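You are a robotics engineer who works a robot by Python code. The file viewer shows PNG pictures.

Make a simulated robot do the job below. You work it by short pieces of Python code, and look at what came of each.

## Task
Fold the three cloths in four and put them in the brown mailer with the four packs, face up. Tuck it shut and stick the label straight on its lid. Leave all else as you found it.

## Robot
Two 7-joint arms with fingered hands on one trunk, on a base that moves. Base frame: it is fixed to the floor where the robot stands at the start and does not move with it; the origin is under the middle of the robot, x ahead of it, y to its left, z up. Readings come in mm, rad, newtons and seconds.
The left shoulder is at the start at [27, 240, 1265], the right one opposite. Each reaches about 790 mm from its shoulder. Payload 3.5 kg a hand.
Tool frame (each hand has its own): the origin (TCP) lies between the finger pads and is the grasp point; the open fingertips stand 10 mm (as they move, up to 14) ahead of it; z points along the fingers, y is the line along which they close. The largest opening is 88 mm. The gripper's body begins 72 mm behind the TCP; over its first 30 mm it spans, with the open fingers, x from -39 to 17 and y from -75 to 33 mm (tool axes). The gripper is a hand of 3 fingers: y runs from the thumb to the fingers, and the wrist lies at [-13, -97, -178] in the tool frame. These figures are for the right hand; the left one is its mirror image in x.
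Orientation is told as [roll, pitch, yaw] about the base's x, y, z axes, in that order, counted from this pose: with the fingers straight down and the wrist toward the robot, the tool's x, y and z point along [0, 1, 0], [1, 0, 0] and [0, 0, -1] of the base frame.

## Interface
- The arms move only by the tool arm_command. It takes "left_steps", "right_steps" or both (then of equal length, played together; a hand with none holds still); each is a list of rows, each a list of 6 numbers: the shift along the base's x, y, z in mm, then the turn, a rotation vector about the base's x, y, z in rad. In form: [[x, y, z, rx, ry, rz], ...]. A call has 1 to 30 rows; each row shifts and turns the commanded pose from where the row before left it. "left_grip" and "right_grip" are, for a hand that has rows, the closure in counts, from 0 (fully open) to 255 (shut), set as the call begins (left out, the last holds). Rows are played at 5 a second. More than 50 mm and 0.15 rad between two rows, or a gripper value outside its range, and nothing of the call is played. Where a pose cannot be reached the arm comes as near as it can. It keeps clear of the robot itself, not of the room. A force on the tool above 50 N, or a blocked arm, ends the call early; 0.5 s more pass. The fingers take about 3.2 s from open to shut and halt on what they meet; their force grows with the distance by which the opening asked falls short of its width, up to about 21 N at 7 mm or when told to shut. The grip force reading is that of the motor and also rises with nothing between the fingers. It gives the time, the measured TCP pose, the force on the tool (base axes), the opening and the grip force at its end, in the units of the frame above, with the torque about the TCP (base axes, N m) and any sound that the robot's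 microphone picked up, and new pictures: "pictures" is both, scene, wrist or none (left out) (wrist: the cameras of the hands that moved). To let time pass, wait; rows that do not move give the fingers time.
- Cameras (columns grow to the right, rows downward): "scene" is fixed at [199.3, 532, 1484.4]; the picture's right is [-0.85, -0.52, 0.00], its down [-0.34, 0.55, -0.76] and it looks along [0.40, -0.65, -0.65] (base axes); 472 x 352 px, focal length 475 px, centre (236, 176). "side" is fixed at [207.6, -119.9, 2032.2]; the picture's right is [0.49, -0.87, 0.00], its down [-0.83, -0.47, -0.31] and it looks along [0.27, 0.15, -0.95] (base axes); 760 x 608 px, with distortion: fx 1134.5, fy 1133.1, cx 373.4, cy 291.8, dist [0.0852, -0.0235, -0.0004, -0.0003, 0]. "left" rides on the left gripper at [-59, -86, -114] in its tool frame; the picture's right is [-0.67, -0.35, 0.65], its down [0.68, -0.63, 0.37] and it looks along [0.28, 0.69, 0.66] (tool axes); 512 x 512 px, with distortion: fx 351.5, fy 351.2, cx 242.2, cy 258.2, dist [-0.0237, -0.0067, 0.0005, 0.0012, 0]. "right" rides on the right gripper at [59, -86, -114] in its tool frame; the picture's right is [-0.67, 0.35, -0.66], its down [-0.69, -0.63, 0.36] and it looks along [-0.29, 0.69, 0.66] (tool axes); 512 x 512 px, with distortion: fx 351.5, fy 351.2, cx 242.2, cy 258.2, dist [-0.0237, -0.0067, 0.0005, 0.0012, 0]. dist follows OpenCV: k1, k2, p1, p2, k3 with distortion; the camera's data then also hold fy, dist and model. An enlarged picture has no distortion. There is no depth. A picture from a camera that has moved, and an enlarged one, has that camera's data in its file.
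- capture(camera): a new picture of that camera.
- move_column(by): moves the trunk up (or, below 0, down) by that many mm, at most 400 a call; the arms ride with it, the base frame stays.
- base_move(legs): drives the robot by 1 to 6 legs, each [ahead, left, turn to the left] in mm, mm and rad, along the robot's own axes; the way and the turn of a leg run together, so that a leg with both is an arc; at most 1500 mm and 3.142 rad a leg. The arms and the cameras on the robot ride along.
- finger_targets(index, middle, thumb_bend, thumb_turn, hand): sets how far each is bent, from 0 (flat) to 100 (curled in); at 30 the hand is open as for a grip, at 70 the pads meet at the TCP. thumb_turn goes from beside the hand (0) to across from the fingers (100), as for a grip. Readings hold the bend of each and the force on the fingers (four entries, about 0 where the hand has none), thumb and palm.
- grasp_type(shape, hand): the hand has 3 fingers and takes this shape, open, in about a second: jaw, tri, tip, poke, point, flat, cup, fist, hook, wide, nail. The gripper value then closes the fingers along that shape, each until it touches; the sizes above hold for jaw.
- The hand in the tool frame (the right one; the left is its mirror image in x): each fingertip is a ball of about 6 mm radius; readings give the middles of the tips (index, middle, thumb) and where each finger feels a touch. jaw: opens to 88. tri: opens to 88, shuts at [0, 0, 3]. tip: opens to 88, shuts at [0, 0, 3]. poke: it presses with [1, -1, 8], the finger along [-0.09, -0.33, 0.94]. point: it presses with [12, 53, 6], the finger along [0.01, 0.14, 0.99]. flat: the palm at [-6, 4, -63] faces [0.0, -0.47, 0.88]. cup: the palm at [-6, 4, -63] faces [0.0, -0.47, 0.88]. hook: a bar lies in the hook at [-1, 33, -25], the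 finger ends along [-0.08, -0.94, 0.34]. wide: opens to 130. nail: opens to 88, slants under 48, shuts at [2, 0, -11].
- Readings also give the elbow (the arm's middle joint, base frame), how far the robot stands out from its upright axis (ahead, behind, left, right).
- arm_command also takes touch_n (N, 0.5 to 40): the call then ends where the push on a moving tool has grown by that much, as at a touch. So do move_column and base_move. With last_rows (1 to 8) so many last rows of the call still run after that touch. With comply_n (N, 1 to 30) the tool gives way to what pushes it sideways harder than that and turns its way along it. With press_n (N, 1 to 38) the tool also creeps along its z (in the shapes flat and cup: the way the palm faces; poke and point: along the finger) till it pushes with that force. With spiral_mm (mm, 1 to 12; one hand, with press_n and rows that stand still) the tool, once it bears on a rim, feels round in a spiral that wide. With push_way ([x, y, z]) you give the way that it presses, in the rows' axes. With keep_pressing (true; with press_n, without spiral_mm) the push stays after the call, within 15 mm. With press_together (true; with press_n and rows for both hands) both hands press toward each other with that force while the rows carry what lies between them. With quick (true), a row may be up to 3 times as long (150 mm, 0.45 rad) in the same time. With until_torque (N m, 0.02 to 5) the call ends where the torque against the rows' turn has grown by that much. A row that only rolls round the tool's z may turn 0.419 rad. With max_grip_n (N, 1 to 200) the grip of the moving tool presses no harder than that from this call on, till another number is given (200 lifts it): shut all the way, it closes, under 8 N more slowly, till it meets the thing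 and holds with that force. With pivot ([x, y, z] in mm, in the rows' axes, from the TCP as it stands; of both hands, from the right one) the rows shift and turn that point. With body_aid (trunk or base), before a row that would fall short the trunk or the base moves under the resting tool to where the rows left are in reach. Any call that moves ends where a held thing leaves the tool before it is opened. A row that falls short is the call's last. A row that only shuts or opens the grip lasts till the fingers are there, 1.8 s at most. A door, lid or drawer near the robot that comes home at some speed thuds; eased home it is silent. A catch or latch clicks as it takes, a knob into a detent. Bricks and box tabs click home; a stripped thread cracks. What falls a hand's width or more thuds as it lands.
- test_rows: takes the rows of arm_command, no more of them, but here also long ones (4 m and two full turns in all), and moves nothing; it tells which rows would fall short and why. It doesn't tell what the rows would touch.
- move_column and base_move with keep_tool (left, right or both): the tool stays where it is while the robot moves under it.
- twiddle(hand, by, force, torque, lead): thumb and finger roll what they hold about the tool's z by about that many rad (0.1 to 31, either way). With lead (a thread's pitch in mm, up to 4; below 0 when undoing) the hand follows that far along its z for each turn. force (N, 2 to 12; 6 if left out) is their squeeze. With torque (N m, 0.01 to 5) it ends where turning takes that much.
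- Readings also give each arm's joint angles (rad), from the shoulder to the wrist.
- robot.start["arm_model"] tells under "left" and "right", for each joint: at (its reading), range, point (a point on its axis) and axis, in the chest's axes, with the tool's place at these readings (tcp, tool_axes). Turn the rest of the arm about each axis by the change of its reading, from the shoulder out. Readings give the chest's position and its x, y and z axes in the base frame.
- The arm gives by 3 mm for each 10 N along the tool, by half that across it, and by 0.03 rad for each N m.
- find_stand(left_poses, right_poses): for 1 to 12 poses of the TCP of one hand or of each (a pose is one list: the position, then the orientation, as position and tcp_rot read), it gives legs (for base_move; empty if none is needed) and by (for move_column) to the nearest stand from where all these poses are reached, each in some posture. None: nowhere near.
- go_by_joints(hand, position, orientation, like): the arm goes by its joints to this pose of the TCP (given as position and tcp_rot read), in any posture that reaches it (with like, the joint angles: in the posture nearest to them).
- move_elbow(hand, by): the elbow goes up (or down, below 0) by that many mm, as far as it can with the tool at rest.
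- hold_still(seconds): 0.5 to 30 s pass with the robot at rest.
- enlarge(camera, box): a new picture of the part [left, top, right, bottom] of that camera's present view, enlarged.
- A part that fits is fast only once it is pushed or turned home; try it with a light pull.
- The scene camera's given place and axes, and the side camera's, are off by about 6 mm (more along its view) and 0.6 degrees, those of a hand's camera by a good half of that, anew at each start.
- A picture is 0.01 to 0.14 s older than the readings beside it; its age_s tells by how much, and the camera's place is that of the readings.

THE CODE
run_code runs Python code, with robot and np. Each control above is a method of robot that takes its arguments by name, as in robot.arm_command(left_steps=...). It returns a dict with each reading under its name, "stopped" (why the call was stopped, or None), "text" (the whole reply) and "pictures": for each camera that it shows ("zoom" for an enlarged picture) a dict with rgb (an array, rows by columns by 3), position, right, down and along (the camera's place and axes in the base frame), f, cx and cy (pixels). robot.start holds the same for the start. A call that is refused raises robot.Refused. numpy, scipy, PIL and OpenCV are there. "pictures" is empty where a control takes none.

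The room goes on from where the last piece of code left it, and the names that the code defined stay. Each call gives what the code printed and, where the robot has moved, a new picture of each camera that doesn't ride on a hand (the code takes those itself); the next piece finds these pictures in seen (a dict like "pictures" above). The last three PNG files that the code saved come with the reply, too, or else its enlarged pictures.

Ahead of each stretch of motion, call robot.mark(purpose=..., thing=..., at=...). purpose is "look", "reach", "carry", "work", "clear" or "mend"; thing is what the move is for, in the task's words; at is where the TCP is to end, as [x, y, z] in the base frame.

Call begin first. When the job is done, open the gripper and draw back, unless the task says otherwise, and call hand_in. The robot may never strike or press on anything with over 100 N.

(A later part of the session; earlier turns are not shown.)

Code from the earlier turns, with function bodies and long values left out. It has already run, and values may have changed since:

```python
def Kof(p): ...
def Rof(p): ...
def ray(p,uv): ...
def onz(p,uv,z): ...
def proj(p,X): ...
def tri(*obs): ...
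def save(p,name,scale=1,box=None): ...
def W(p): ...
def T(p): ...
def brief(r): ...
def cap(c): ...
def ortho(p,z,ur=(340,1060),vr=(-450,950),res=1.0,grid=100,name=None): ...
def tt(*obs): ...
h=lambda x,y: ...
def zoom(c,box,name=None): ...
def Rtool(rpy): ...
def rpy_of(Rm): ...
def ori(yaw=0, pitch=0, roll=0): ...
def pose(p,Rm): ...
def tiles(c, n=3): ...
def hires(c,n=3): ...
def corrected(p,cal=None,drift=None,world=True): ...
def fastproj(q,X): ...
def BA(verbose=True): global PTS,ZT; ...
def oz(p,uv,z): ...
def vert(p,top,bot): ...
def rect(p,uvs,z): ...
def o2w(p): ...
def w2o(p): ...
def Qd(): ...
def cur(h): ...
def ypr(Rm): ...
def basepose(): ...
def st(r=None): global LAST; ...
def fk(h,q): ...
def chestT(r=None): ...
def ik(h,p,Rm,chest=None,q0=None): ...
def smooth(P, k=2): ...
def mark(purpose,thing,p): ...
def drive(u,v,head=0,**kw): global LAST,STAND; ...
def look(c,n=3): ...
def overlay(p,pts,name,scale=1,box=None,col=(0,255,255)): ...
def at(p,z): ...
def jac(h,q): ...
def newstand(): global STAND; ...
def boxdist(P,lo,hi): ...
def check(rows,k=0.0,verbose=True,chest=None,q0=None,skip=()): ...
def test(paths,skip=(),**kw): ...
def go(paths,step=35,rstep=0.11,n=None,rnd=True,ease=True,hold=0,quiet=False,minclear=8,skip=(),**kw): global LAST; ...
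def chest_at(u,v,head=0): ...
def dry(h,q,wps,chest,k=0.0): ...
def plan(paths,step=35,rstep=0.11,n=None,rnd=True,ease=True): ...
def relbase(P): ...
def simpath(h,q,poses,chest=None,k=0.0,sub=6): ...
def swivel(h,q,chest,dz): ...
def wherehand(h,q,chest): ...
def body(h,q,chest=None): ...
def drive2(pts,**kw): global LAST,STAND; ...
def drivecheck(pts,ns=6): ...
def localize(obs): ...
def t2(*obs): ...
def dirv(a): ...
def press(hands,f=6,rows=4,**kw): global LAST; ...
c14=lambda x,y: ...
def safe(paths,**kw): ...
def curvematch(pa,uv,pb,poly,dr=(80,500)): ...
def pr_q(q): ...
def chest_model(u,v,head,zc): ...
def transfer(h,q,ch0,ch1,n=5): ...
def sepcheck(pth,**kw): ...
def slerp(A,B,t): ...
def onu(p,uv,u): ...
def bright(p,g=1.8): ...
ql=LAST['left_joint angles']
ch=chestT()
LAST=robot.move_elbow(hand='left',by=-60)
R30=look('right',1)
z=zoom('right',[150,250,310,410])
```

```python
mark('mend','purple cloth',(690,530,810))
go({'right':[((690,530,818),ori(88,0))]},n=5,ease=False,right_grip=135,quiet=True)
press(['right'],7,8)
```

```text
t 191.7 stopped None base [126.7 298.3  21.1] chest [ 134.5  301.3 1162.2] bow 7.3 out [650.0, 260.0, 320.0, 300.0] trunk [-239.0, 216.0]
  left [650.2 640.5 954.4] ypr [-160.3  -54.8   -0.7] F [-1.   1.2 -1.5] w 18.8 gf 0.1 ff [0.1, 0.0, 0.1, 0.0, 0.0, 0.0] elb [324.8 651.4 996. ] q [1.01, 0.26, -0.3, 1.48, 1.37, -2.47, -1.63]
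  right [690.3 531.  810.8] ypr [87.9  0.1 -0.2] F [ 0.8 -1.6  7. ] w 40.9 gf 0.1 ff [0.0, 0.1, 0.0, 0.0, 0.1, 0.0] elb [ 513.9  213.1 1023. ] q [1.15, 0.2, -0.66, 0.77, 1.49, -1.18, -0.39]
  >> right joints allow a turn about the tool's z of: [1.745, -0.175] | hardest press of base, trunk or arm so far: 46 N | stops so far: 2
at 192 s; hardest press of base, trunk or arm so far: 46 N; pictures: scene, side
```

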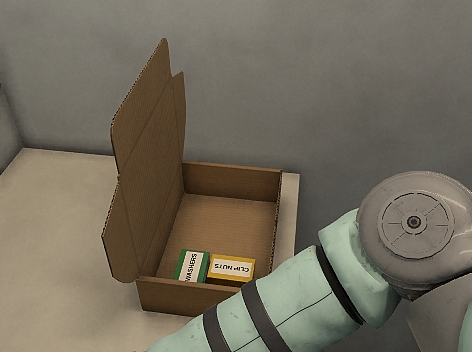

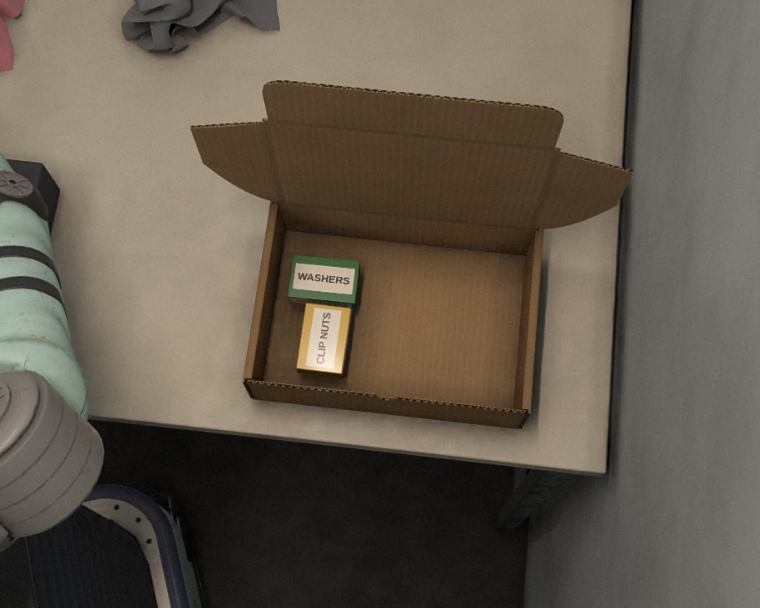

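```python
press(['right'],7,9,right_grip=255)
R31=look('right',1);L31=look('left',1);save(R31,'r.png',1.8);save(L31,'l.png',1.8)
```

```text
t 195.6 stopped None base [126.7 298.3  21.1] chest [ 134.7  301.3 1162.1] bow 7.3 out [650.0, 260.0, 320.0, 300.0] trunk [-239.0, 216.0]
  left [650.3 640.4 954.4] ypr [-160.3  -54.8   -0.7] F [-1.1  0.9 -1.6] w 18.8 gf 0.0 ff [0.1, 0.0, 0.0, 0.1, 0.0, 0.0] elb [324.8 651.4 996. ] q [1.01, 0.26, -0.3, 1.48, 1.37, -2.47, -1.62]
  right [690.7 530.6 810.8] ypr [87.9 -0.1 -0.2] F [ 0.2 -1.3  6.5] w 0.0 gf 20.9 ff [0.1, 0.0, 0.0, 0.0, 0.1, 0.0] elb [ 513.9  213.1 1023. ] q [1.15, 0.2, -0.66, 0.77, 1.49, -1.18, -0.39]
  >> right joints allow a turn about the tool's z of: [1.745, -0.175] | hardest press of base, trunk or arm so far: 46 N | stops so far: 2
at 196 s; hardest press of base, trunk or arm so far: 46 N; pictures: scene, side, r.png, l.png
```

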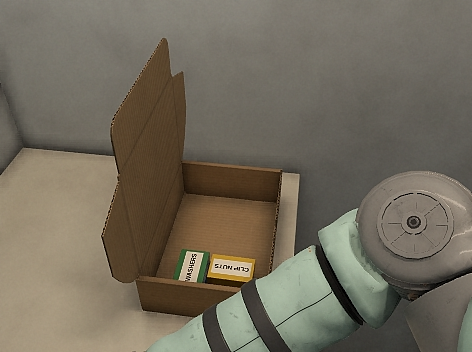

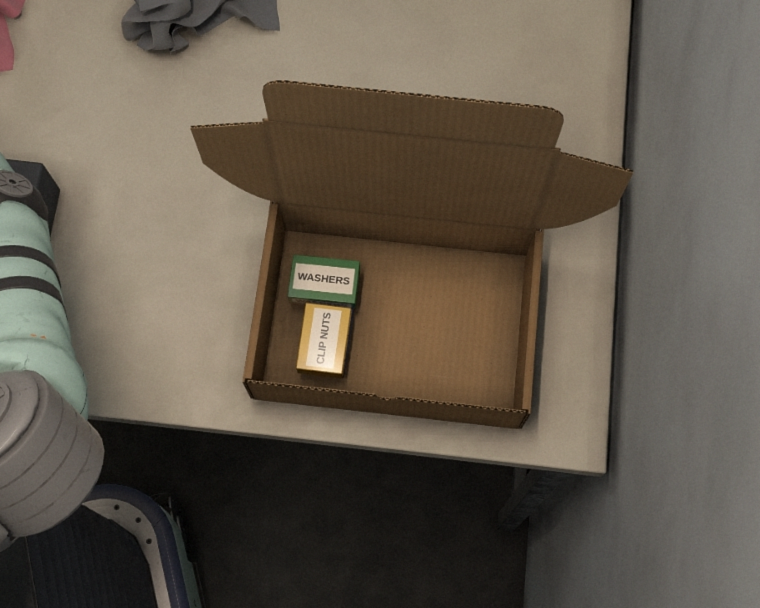

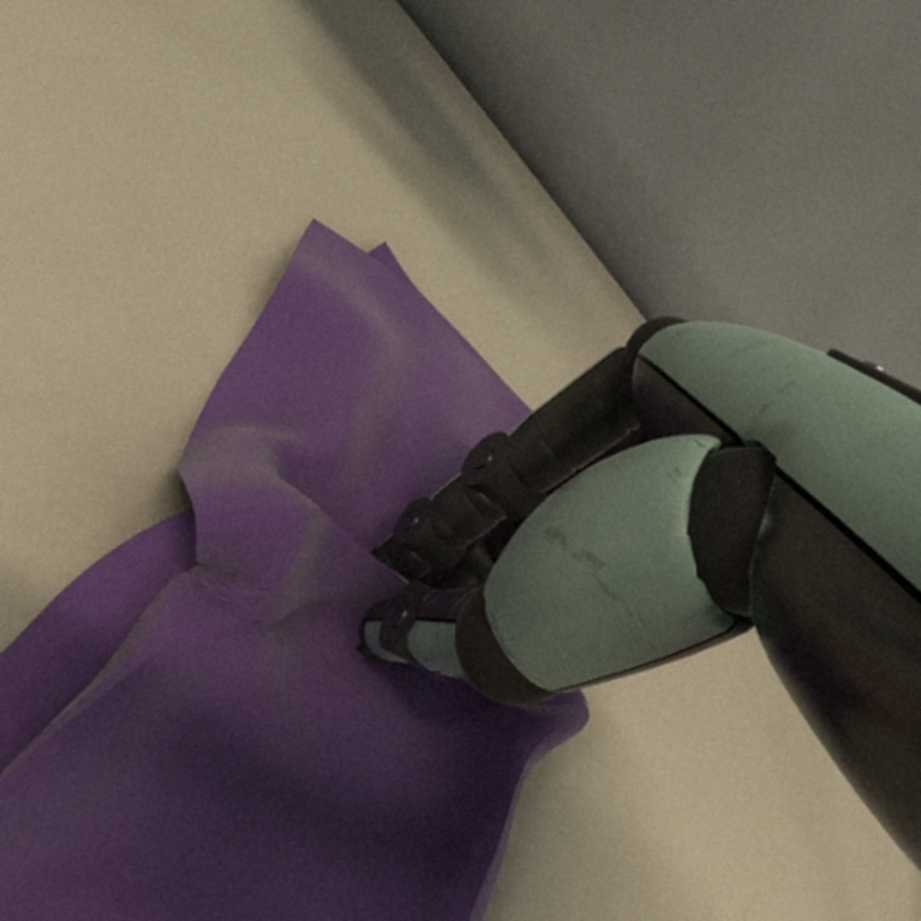

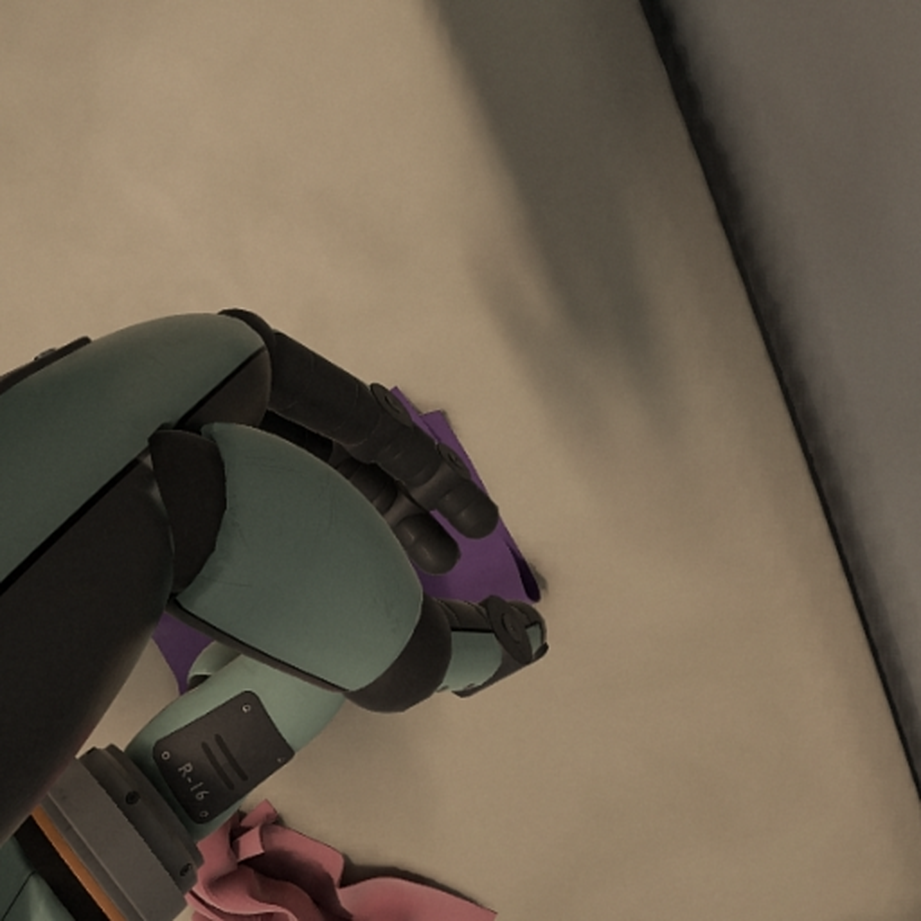

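```python
mark('work','purple cloth',(685,525,950))
go({'right':[((690,530,870),ori(88,0)),((685,524,950),ori(86,0))]},step=25)
R32=look('right',1);L32=look('left',1);save(bright(R32,1.4),'r.png',1.8);save(bright(L32,1.4),'l.png',1.8)
```

```text
t 197.5 stopped None base [126.7 298.3  21.1] chest [ 135.9  301.8 1162.1] bow 7.4 out [640.0, 260.0, 320.0, 340.0] trunk [-239.0, 216.0]
  left [650.8 640.8 954.1] ypr [-160.3  -54.8   -0.7] F [-0.9  0.9 -1.1] w 18.8 gf 0.1 ff [0.0, 0.0, 0.1, 0.0, 0.0, 0.0] elb [324.8 651.4 996. ] q [1.01, 0.26, -0.3, 1.48, 1.37, -2.48, -1.62]
  right [684.5 523.3 945.7] ypr [86.   0.4  0. ] F [ 0.4 -1.1 -1.8] w 0.0 gf 21.3 ff [0.0, 0.1, 0.0, 0.0, 0.0, 0.0] elb [ 545.   181.4 1062. ] q [1.24, 0.36, -0.64, 1.14, 1.6, -1.48, 0.05]
  >> right joints allow a turn about the tool's z of: [1.222, -0.524] | hardest press of base, trunk or arm so far: 46 N | stops so far: 2
at 198 s; hardest press of base, trunk or arm so far: 46 N; pictures: scene, side, r.png, l.png
```

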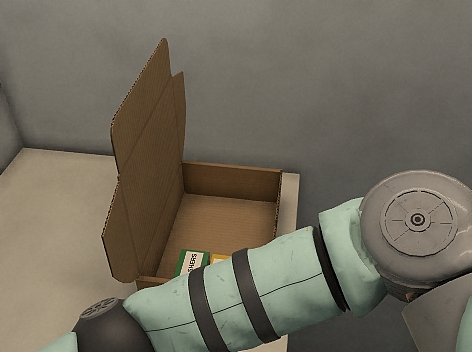

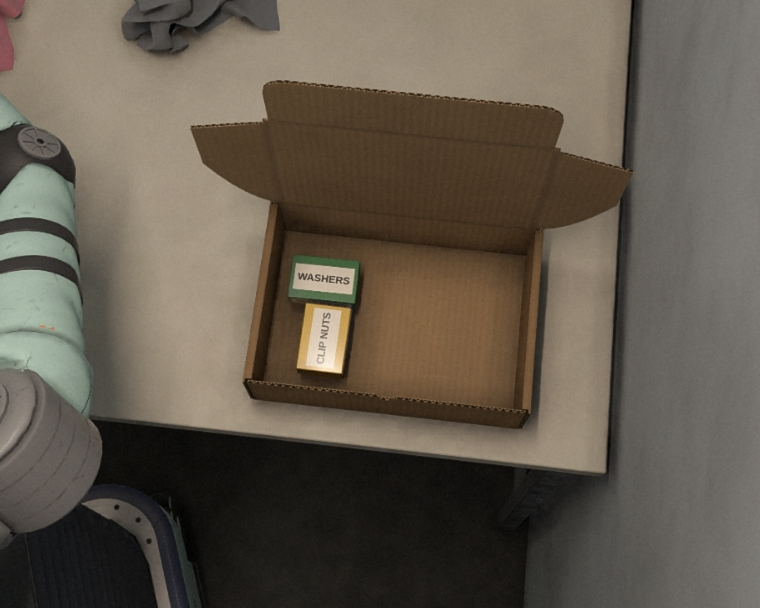

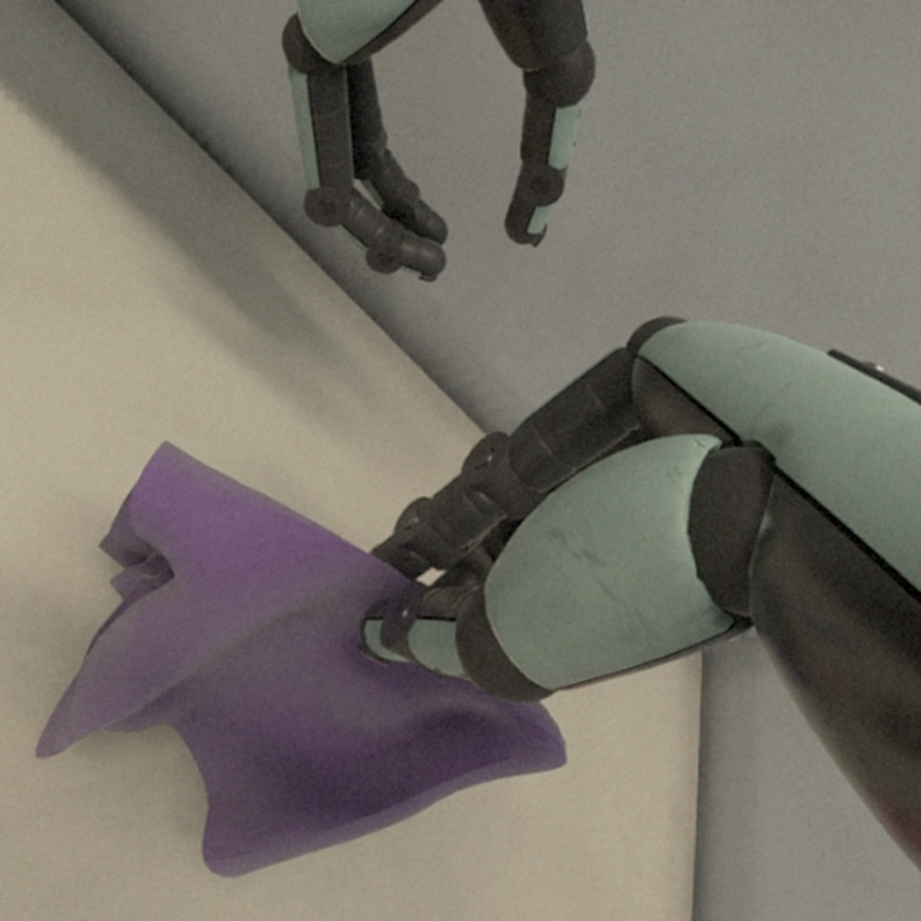

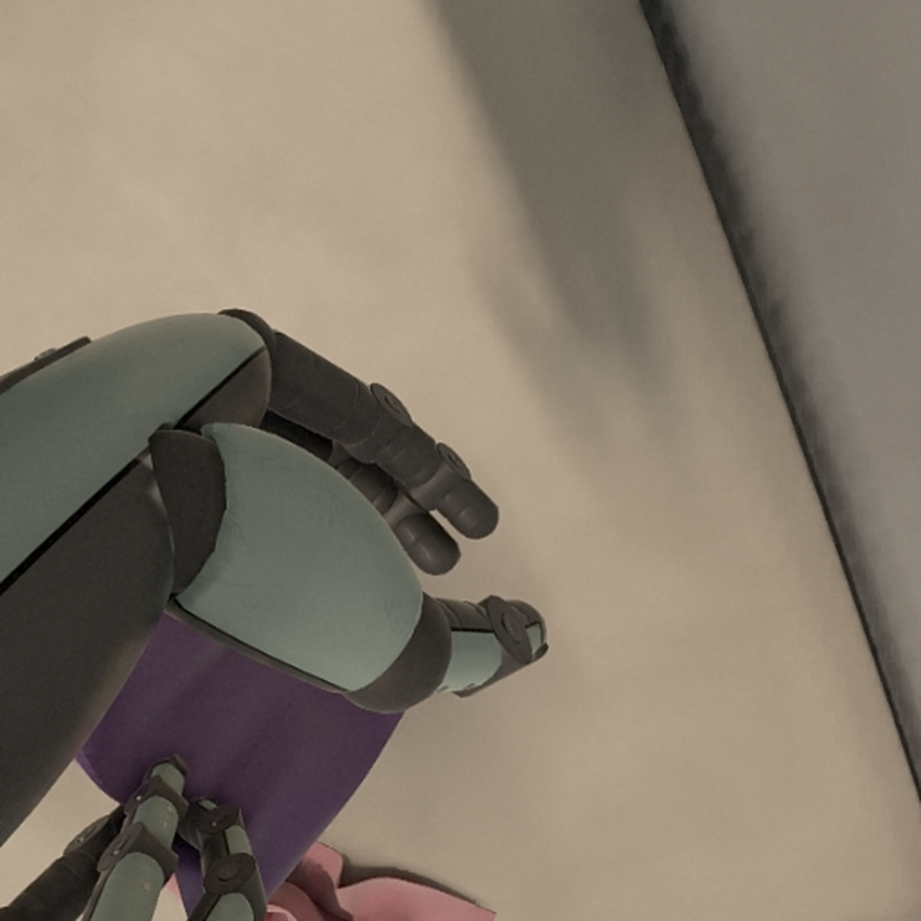

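```python
z=zoom('right',[0,220,290,510]);save(bright(z,1.7),'z.png',2)
z2=zoom('left',[10,300,222,512]);save(bright(z2,1.7),'z2.png',1.5)
```

```text
at 199 s; hardest press of base, trunk or arm so far: 46 N; pictures: z.png, z2.png
```

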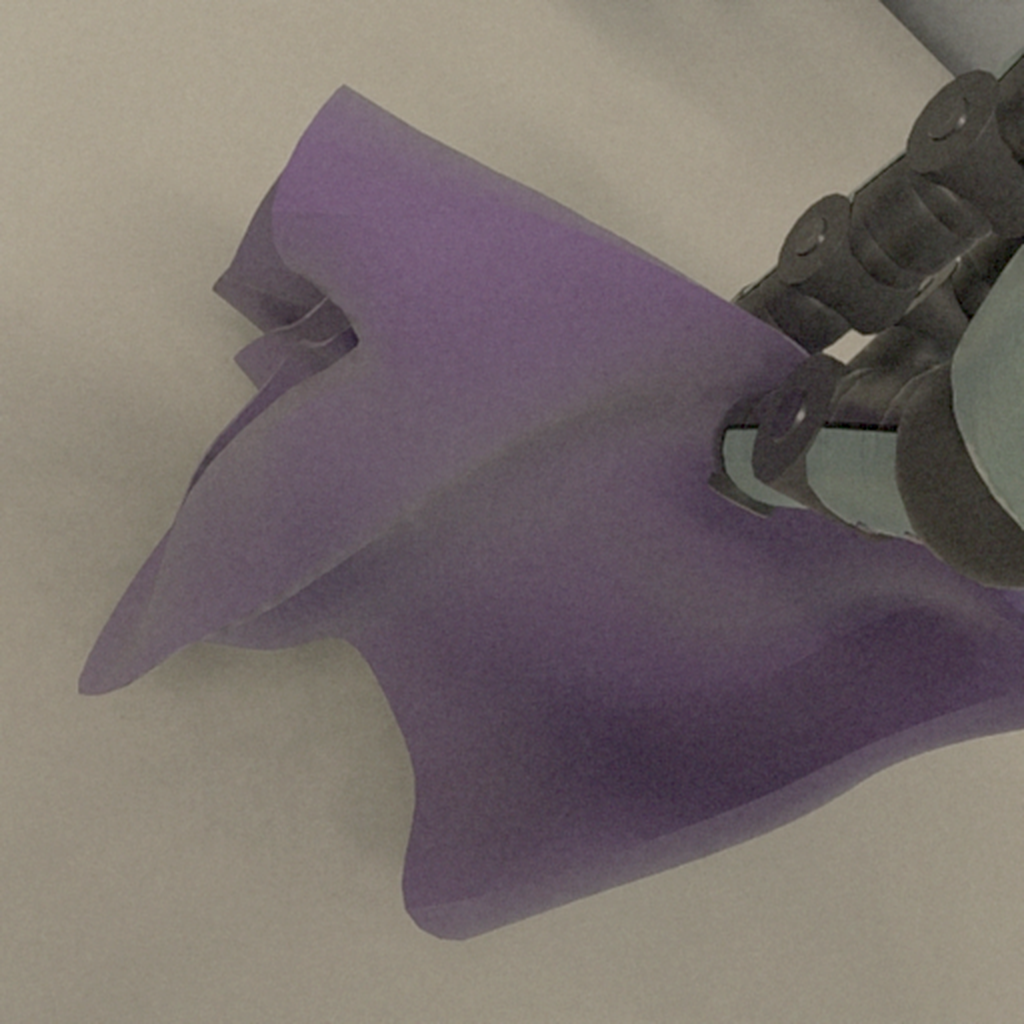

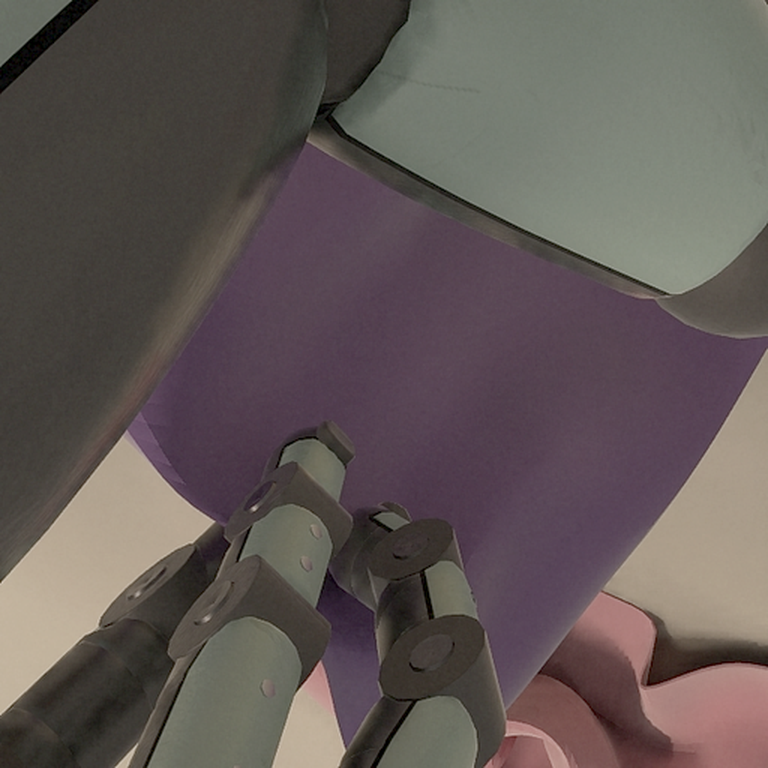

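```python
qr=LAST['right_joint angles'];ql=LAST['left_joint angles'];ch=chestT()
q=dry('right',qr,[((660,505,1010),ori(65,0))],ch)
LAY=[((480,-40,1015),ori(10,-10)),((390,-213,990),ori(0,-20)),((395,-213,945),ori(0,-20)),((450,-213,912),ori(0,-15)),((495,-213,872),ori(0,-12)),((545,-213,822),ori(0,-10))]
for B in [(60,270,-14),(60,285,-18),(60,300,-20)]:
    cb=chest_at(*B);print(B);wherehand('right',q,cb);wherehand('left',ql,cb)
    q2=dry('right',q,LAY,cb);print(np.round(q2,2))
```

```text
right {} elbows [[562.0, 153.0, 1083.0]] err 0.0 lim {}
(60, 270, -14)
    right tcp [ 615.2  132.3 1009.9] ypr [29.9  0.  -0. ] elbow [ 332.6  -99.  1083.3]
    left tcp [684.3 248.5 957. ] ypr [-195.3  -55.    -0.6] elbow [427.7 444.2 995.7]
  right {'box': (-5, 'palm'), 'lid': (13, 'palm'), 'wingL': (31, 'palm')} elbows [[211.0, -238.0, 1112.0], [80.0, -279.0, 1151.0], [83.0, -276.0, 1123.0], [119.0, -262.0, 1079.0], [151.0, -242.0, 1045.0], [194.0, -209.0, 1019.0]] err 0.1 lim {}
[ 0.8  0.9 -0.5  1.3  1.4 -1.3  0.4]
(60, 285, -18)
    right tcp [ 604.2  108.9 1009.9] ypr [25.9  0.  -0. ] elbow [ 306.2 -102.1 1083.3]
    left tcp [681.3 220.  957. ] ypr [-199.3  -55.    -0.6] elbow [439.  433.1 995.7]
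  right {'box': (-5, 'palm'), 'lid': (13, 'palm'), 'wingL': (30, 'palm')} elbows [[198.0, -219.0, 1107.0], [80.0, -261.0, 1133.0], [82.0, -257.0, 1106.0], [118.0, -240.0, 1069.0], [151.0, -218.0, 1041.0], [196.0, -184.0, 1022.0]] err 0.3 lim {}
[ 0.9  0.8 -0.5  1.1  1.4 -1.3  0.3]
(60, 300, -20)
    right tcp [ 597.8  105.  1009.9] ypr [23.9  0.  -0. ] elbow [ 292.5  -95.5 1083.3]
    left tcp [678.6 213.3 957. ] ypr [-201.3  -55.    -0.6] elbow [443.9 434.8 995.7]
  right {'box': (-5, 'palm'), 'lid': (13, 'palm'), 'wingL': (32, 'palm')} elbows [[189.0, -203.0, 1105.0], [80.0, -244.0, 1127.0], [81.0, -239.0, 1100.0], [118.0, -222.0, 1066.0], [152.0, -199.0, 1041.0], [200.0, -163.0, 1027.0]] err 0.3 lim {}
[ 0.9  0.7 -0.5  1.   1.4 -1.3  0.2]
at 199 s; hardest press of base, trunk or arm so far: 46 N; pictures: none, as the robot has not moved
```

```python
mark('carry','purple cloth',(545,-213,822))
go({'right':[((658,503,1010),ori(65,0))]},step=30)
c=drivecheck([(60,280,-17)])
if c>20: drive2([(60,280,-17)])
R33=look('right',3);save(R33,'r.png',0.66)
```

```text
t 200.3 stopped None base [126.7 298.3  21.1] chest [ 135.9  301.7 1162.1] bow 7.3 out [640.0, 260.0, 320.0, 370.0] trunk [-239.0, 216.0]
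  left [650.9 640.6 954. ] ypr [-160.3  -54.8   -0.7] F [-0.9  0.9 -1.2] w 18.8 gf 0.1 ff [0.0, 0.0, 0.0, 0.1, 0.0, 0.0] elb [324.8 651.4 996. ] q [1.01, 0.26, -0.3, 1.48, 1.37, -2.48, -1.62]
  right [ 658.2  502.4 1010.3] ypr [65.1 -0.1  0.2] F [ 2.7  1.2 -3.5] w 0.0 gf 20.9 ff [0.0, 0.0, 0.0, 0.0, 0.0, 0.0] elb [ 560.5  148.7 1085. ] q [1.28, 0.51, -0.7, 1.52, 1.5, -1.63, 0.76]
  >> right joints allow a turn about the tool's z of: [0.698, -1.396] | hardest press of base, trunk or arm so far: 46 N | stops so far: 2
drive {'disp': (34, 'left', 'fing'), 'wingL': (39, 'right', 'upper')}
t 203.1 stopped None base [ 61.6 281.3 -17.1] chest [  68.7  274.8 1162.1] bow 7.3 out [640.0, 240.0, 320.0, 370.0] trunk [-239.0, 216.0]
  left [682.8 222.4 954.1] ypr [-198.7  -54.8   -0.7] F [ 0.   0.5 -0.2] w 18.8 gf 0.1 ff [0.1, 0.1, 0.1, 0.0, 0.1, 0.0] elb [434.4 433.3 996. ] q [1.01, 0.26, -0.3, 1.48, 1.37, -2.48, -1.62]
  right [ 603.1  109.5 1010.1] ypr [27.  -0.   0.2] F [ 0.4 -0.8 -2.5] w 0.0 gf 21.0 ff [0.0, 0.0, 0.1, 0.0, 0.0, 0.0] elb [ 307.5 -107.9 1085. ] q [1.28, 0.51, -0.7, 1.52, 1.5, -1.63, 0.76]
  >> hardest press of base, trunk or arm so far: 46 N | stops so far: 2
at 205 s; hardest press of base, trunk or arm so far: 46 N; pictures: scene, side, r.png
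```

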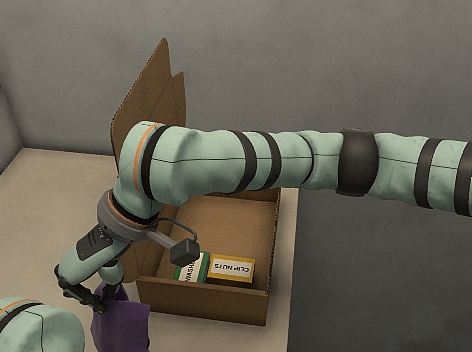

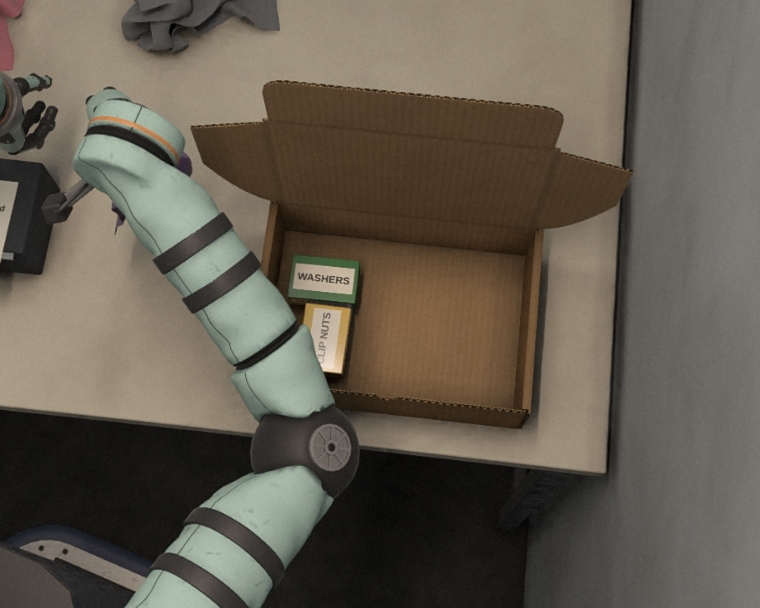

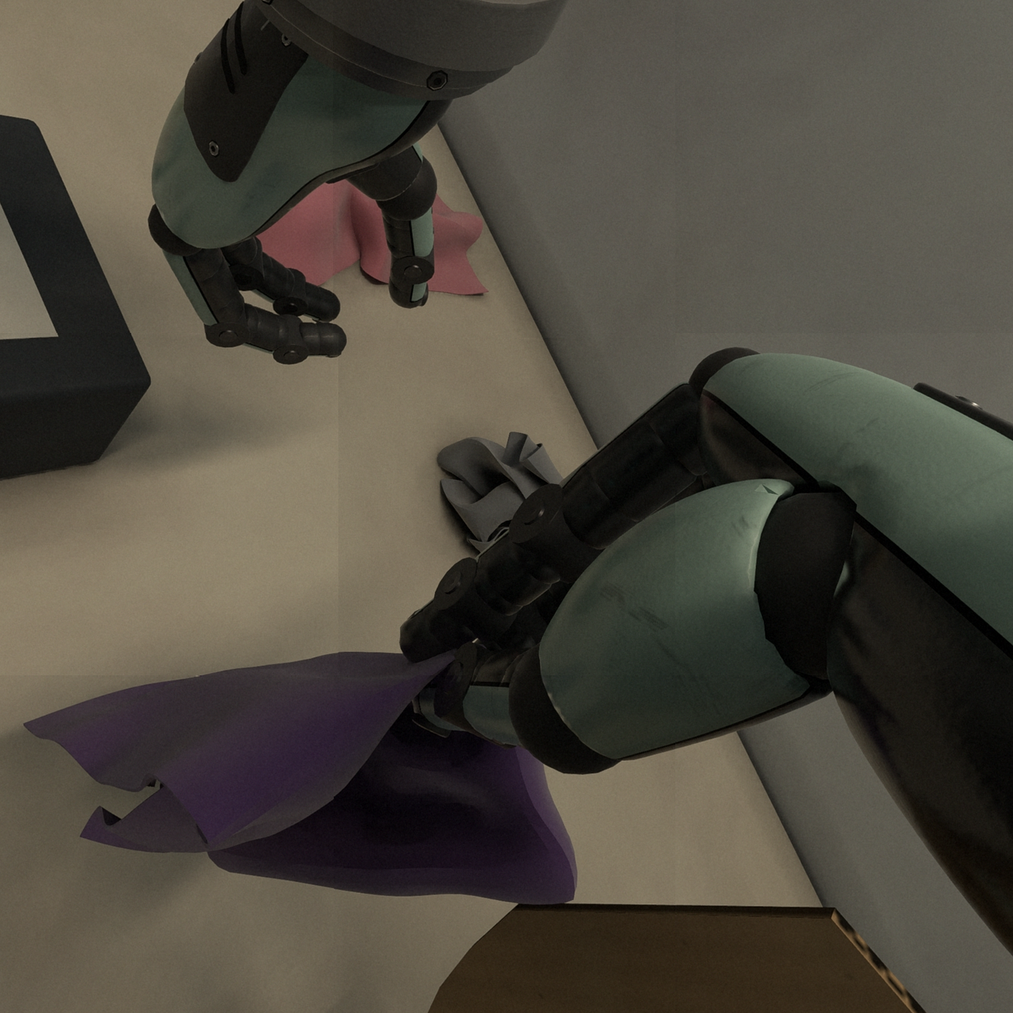

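```python
z=zoom('scene',[40,232,190,352]);save(bright(z,1.6),'z.png',1.5)
L33=look('left',3);save(L33,'l.png',0.66)
overlay(corrected(R33),PTS,'o.png')
```

```text
at 205 s; hardest press of base, trunk or arm so far: 46 N; pictures: z.png, l.png, o.png
```

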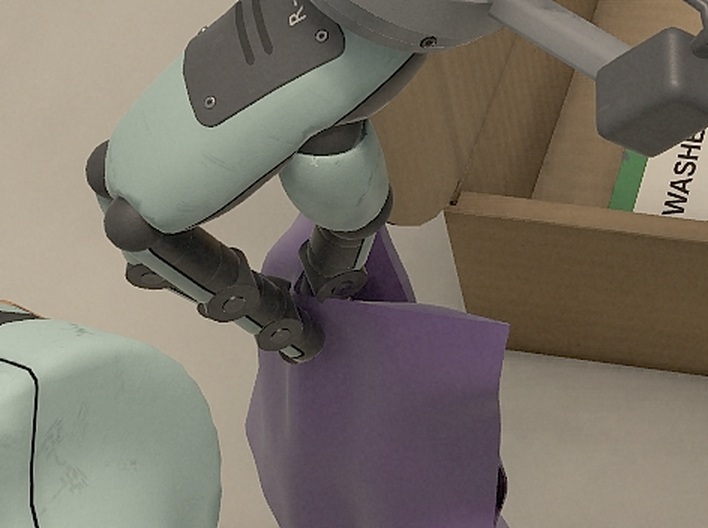

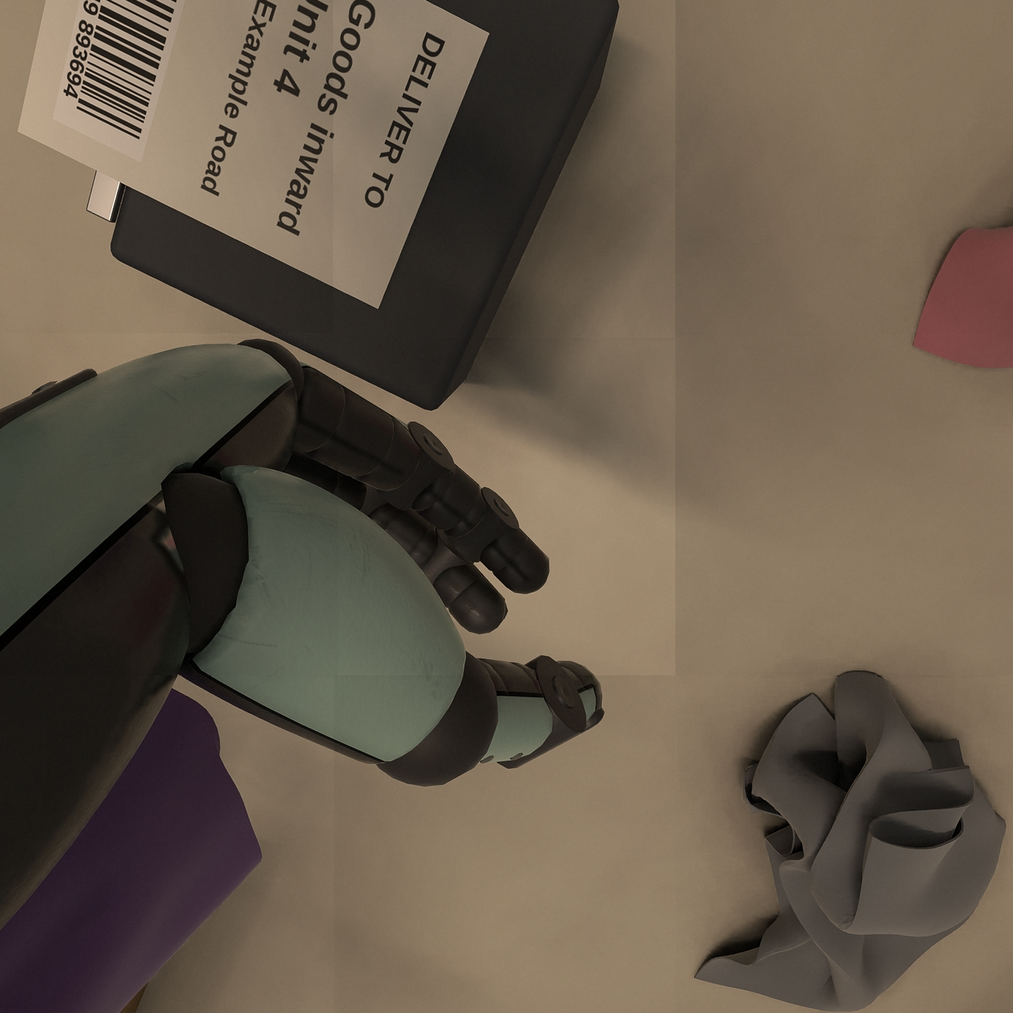

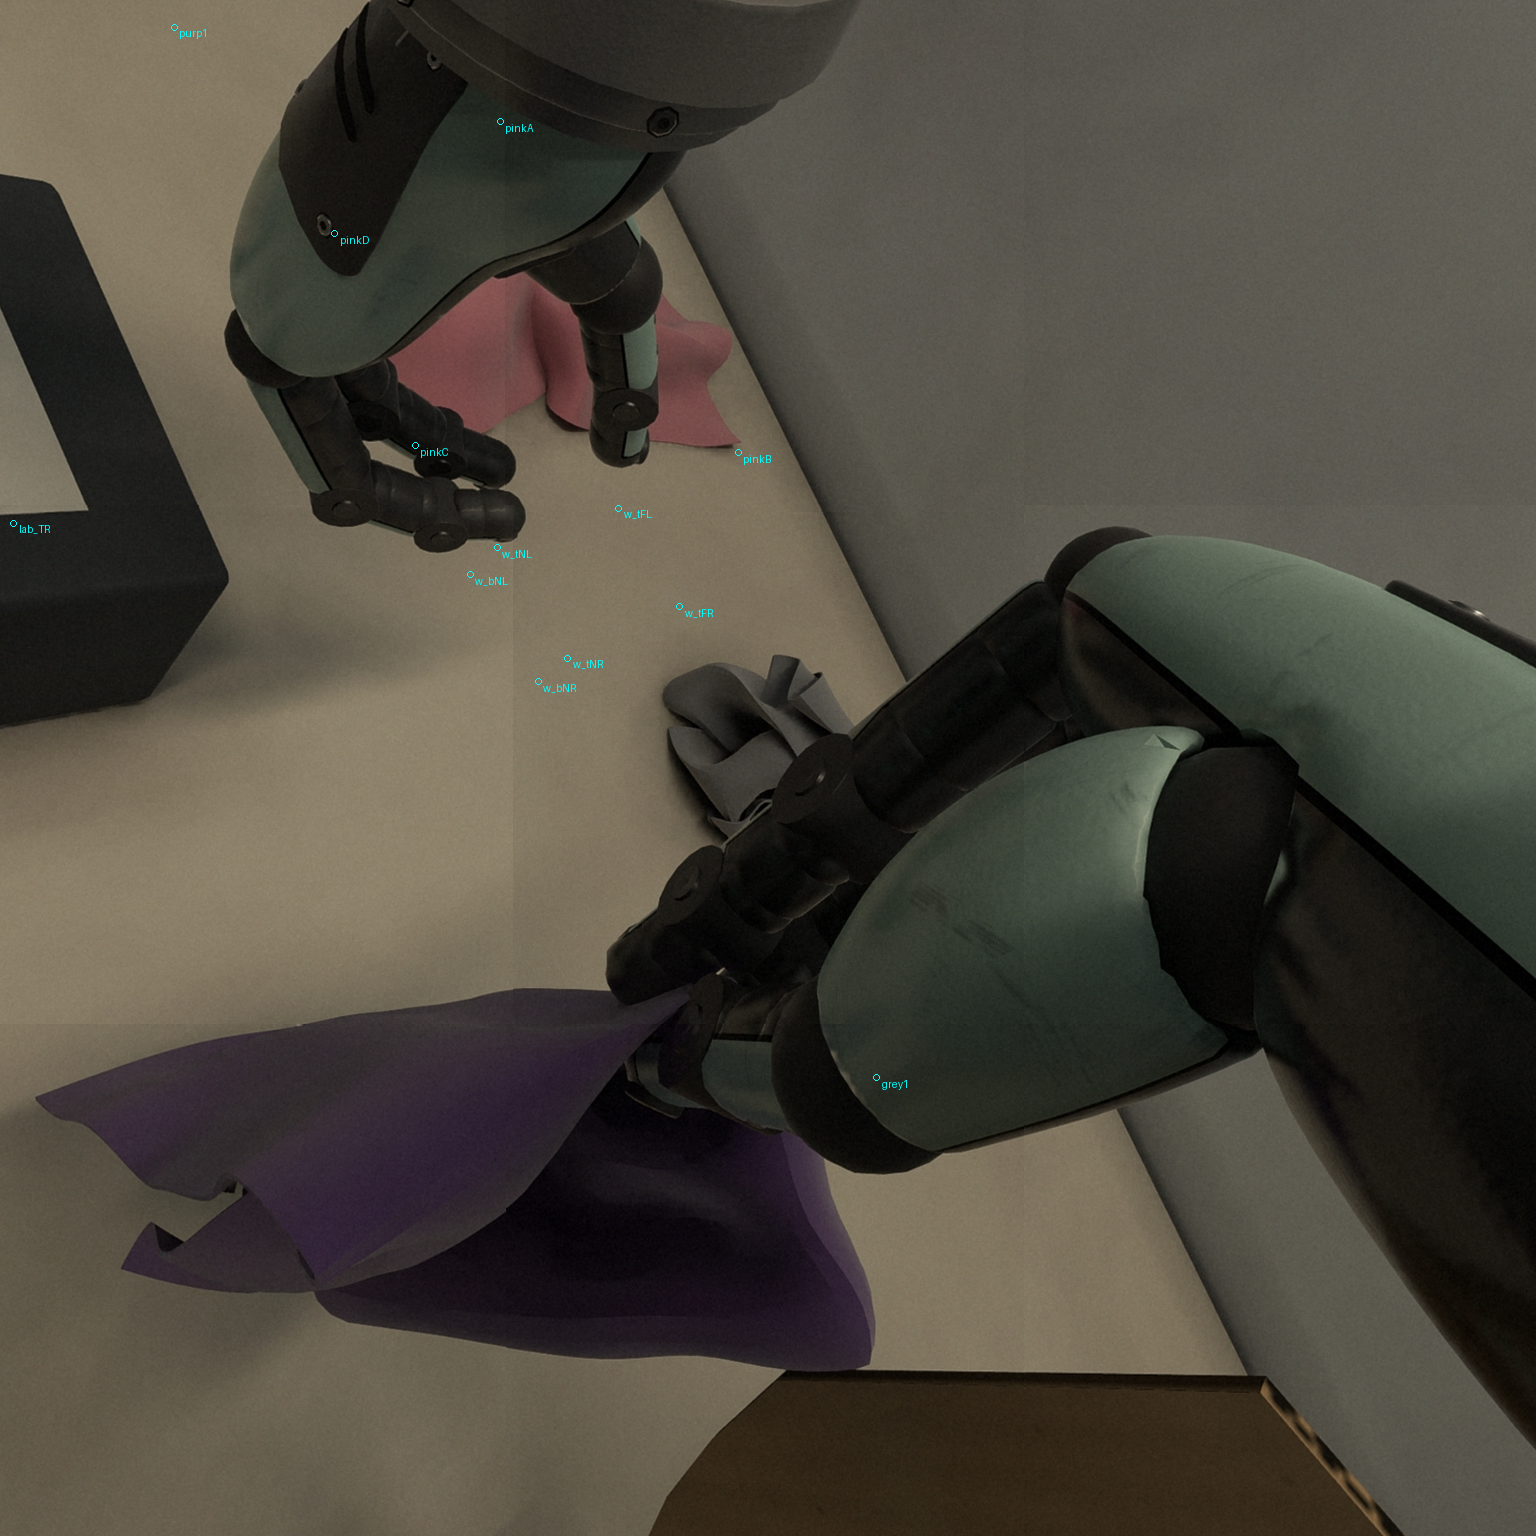

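```python
s=1/0.66
print({k:np.round(v,1) for k,v in PTS.items() if k.startswith(('lab','bar','pink','grey'))})
localize([(R33,'pinkB',np.array([740,442])),(L33,'pinkC',np.array([912,344])*s)])
Lc=corrected(L33);Rc=corrected(R33)
for n,uv in [('TL',(489,32)),('TR',(379,309)),('BR',(18,131))]: print(n,oz(Lc,np.array(uv)*s,880))
print('TR by R',oz(Rc,(88,511),880), t2((Lc,np.array((379,309))*s),(Rc,(88,511))))
print('grey tip',oz(Lc,np.array((695,976))*s,807))
```

```text
{'lab_TL': array([426.9, 551.5, 879.5]), 'lab_TR': array([456.2, 480.9, 879.5]), 'pinkC': array([592.1, 610.8, 805.9]), 'pinkB': array([776.9, 681. , 809.4]), 'pinkD': array([561.4, 705.4, 805.5]), 'bar_FR': array([384.9, 438.6, 877.2]), 'bar_FL': array([347.2, 531.1, 877.4]), 'pinkA': array([649.8, 840.7, 804. ]), 'lab_BR': array([350.2, 437.1, 879.5]), 'lab_BL': array([321.5, 508. , 878.5]), 'grey1': array([796.1, 356. , 805.2])}
drift [ 9.7 -3.3] 0.85 res [1.7 0.4] base [ 62.1 275.4 -16.9]
TL [614.6 334.2 880. ]
TR [613.9 259.  880. ]
BR [501.6 260.9 880. ]
[622.3 252.5 884.3] [5.1, 5.1]
TR by R [615.3 254.7 880. ] [622.3 252.5 884.3]
grey tip [871.1  13.5 807. ]
at 205 s; hardest press of base, trunk or arm so far: 46 N; pictures: none, as the robot has not moved
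```

```python
localize([(R33,'pinkB',np.array([740,442])),(L33,'pinkC',np.array([912,344])*s),(L33,'lab_TL',np.array((489,32))*s),(L33,'lab_TR',np.array((379,309))*s),(L33,'lab_BR',np.array((18,131))*s),(R33,'lab_TR',np.array((88,511)))])
qr=LAST['right_joint angles'];ql=LAST['left_joint angles'];ch=chestT()
P1={'right':[((520,80,1015),ori(18,-5)),((450,-60,1015),ori(8,-12)),((385,-213,1005),ori(0,-20)),((383,-213,950),ori(0,-20))]}
test(P1)
for wp in [[((660,250,990),ori(205,-45)),((620,270,1000),ori(260,-20)),((570,290,1010),ori(320,15))],
           [((660,250,990),ori(205,-45)),((620,270,1000),ori(260,0)),((580,300,1010),ori(330,20,30))]]:
    q=dry('left',ql,wp,ch);print(np.round(q,2));wherehand('left',q,chest_at(150,300,12))
    for dz in(-50,-100): 
        q2=swivel('left',q,ch,dz);print(np.round(q2,2));wherehand('left',q2,chest_at(150,300,12))
```

```text
drift [ 6.  -2.7] 0.61 res [ 2.6 13.2  2.6  4.6 11.6 17.3] base [ 59.  277.5 -17.2]
14 rows: every row is in reach
  chk right {'wingL': (49, 'palm')} elbow end [  71.3 -270.6 1114.9] err 0.0 limits {}
  left {} elbows [[473.0, 437.0, 1069.0], [477.0, 499.0, 1073.0], [387.0, 578.0, 957.0]] err 0.1 lim {6: np.float64(0.08)}
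[ 0.6  0.6 -0.2  2.3  1.3 -1.9  1. ]
    left tcp [ 590.1  560.  1010. ] ypr [-10.8  15.    0. ] elbow [289.8 722.6 957.1]
[ 0.6  0.2  0.1  2.3  1.2 -2.2  0.8]
    left tcp [ 590.1  560.  1010. ] ypr [-10.8  15.    0. ] elbow [309.8 614.9 909.5]
[ 0.6  0.1  0.1  2.3  1.2 -2.3  0.7]
    left tcp [ 590.1  560.  1010. ] ypr [-10.8  15.    0. ] elbow [316.4 580.3 905.9]
  left {} elbows [[473.0, 437.0, 1069.0], [456.0, 512.0, 1026.0], [373.0, 505.0, 925.0]] err 0.3 lim {6: np.float64(0.08)}
[ 0.7  0.4 -0.4  2.3  0.6 -2.3  1. ]
    left tcp [ 594.   573.5 1010. ] ypr [-0.8 20.  30. ] elbow [313.  651.6 925.2]
[ 0.5 -0.  -0.2  2.3  0.2 -2.   0.4]
    left tcp [ 594.   573.6 1010. ] ypr [-0.8 20.  30. ] elbow [291.1 536.2 889.2]
[ 0.5 -0.  -0.2  2.3  0.2 -2.   0.4]
    left tcp [ 594.   573.6 1010. ] ypr [-0.8 20.  30. ] elbow [291.1 536.2 889.2]
at 205 s; hardest press of base, trunk or arm so far: 46 N; pictures: scene, side
```

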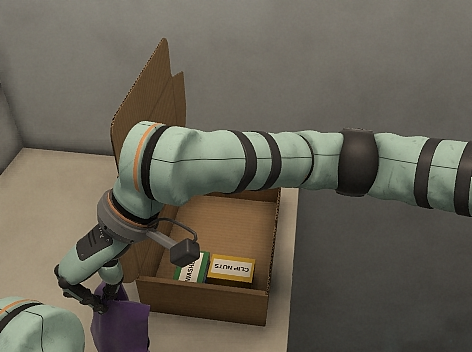

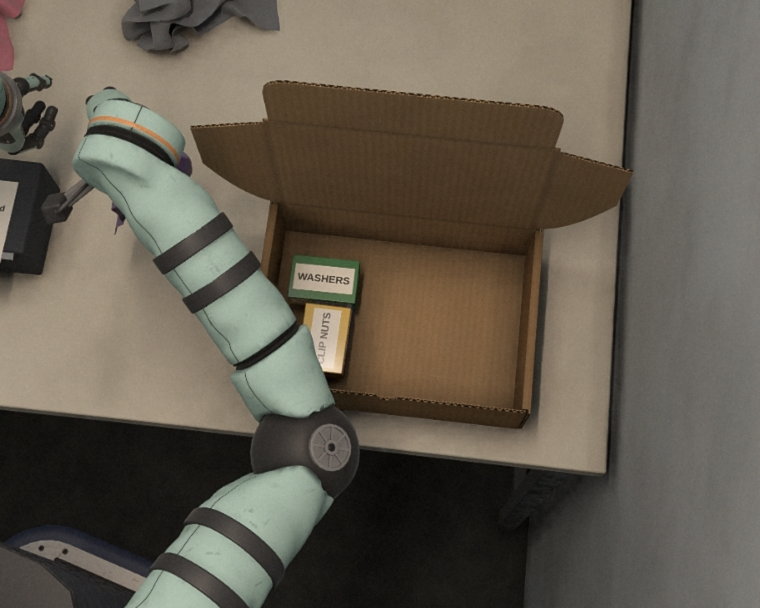

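```python
go({'right':[((520,80,1015),ori(18,-5)),((450,-60,1015),ori(8,-12)),((410,-150,1012),ori(3,-17))]},step=35)
test({'right':[((388,-210,1000),ori(0,-20)),((383,-213,950),ori(0,-20))]})
z=zoom('scene',[170,130,400,352]);save(bright(z,1.5),'z.png',1.5)
```

```text
t 207.9 stopped None base [ 59.  277.5 -17.2] chest [  65.6  270.2 1162.3] bow 7.3 out [640.0, 240.0, 320.0, 580.0] trunk [-239.0, 216.0]
  left [680.3 217.  953.9] ypr [-198.7  -54.8   -0.8] F [-0.1  0.7 -0.3] w 18.8 gf 0.1 ff [0.1, 0.1, 0.0, 0.0, 0.0, 0.1] elb [431.7 428.3 996. ] q [1.01, 0.26, -0.3, 1.48, 1.37, -2.47, -1.63]
  right [ 410.4 -149.9 1011.6] ypr [  3.2 -17.2  -0.1] F [-1.8 -0.3 -2.2] w 0.0 gf 20.4 ff [0.1, 0.0, 0.0, 0.1, 0.0, 0.1] elb [ 109.7 -266.1 1141. ] q [0.92, 1.33, -0.51, 1.95, 1.99, -1.83, 0.99]
  >> right joints allow a turn about the tool's z of: [2.094, -1.222] | hardest press of base, trunk or arm so far: 46 N | stops so far: 2
5 rows: every row is in reach
  chk right {} elbow end [  70.8 -272.2 1119.7] err 0.2 limits {}
at 208 s; hardest press of base, trunk or arm so far: 46 N; pictures: scene, side, z.png
```

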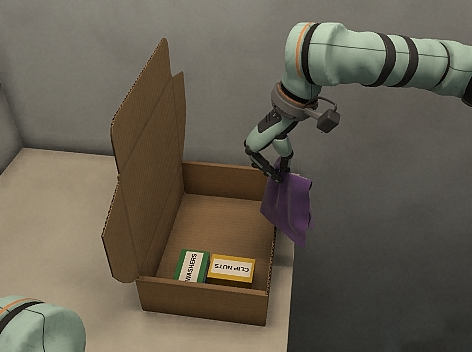

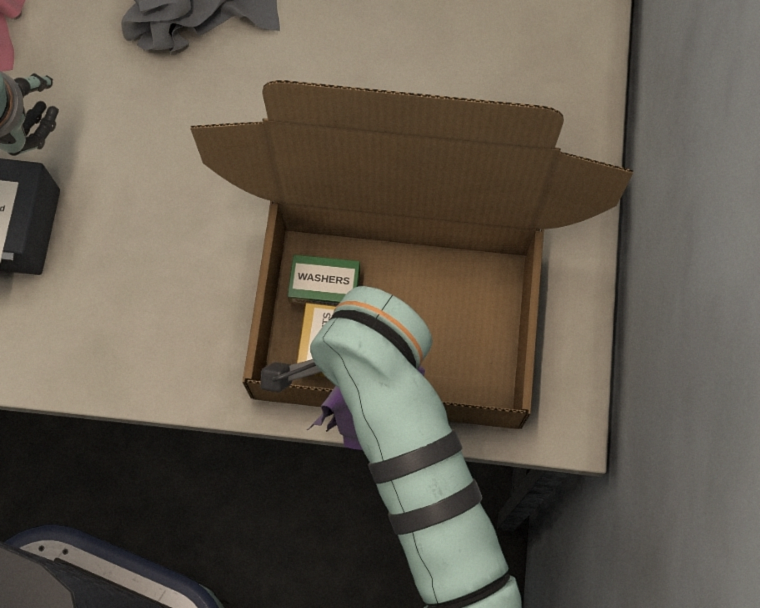

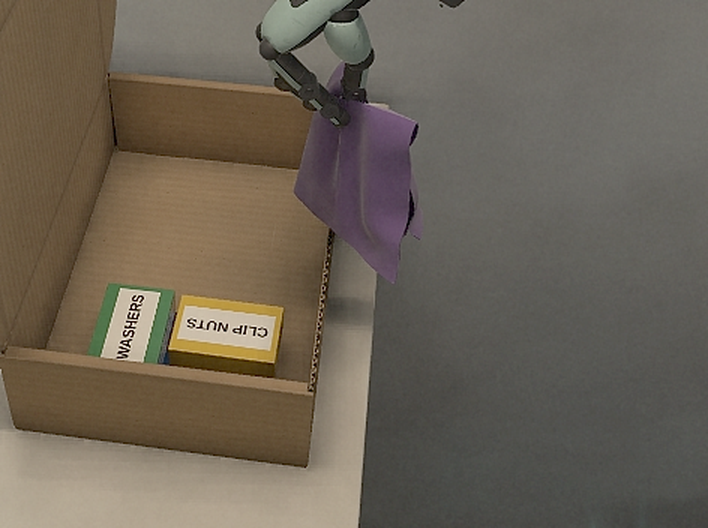

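```python
go({'right':[((385,-205,995),ori(0,-20)),((380,-213,935),ori(0,-20)),((440,-213,915),ori(0,-18)),((470,-213,900),ori(0,-16))]},step=25,skip=('box',))
z=zoom('scene',[170,130,340,300]);save(bright(z,1.5),'z.png',1.5)
R34=look('right',1);save(bright(R34,1.4),'r.png',1.8)
```

```text
t 210.8 stopped None base [ 59.  277.5 -17.2] chest [  65.2  270.3 1163.8] bow 7.2 out [640.0, 240.0, 320.0, 550.0] trunk [-239.0, 216.0]
  left [680.2 217.  954. ] ypr [-198.7  -54.8   -0.8] F [0.1 0.7 0. ] w 18.8 gf 0.1 ff [0.0, 0.0, 0.0, 0.0, 0.0, 0.0] elb [431.2 429.6 997. ] q [1.0, 0.26, -0.3, 1.48, 1.36, -2.46, -1.63]
  right [ 469.9 -213.   899.3] ypr [ -0.1 -15.9   0.3] F [-0.5 -0.7 -2.6] w 0.0 gf 21.2 ff [0.0, 0.0, 0.0, 0.1, 0.0, 0.1] elb [ 136.9 -242.9 1068. ] q [0.8, 1.07, -0.52, 1.55, 1.65, -1.61, 0.65]
  >> right joints allow a turn about the tool's z of: [1.745, -1.396] | hardest press of base, trunk or arm so far: 46 N | stops so far: 2
at 211 s; hardest press of base, trunk or arm so far: 46 N; pictures: scene, side, z.png, r.png
```

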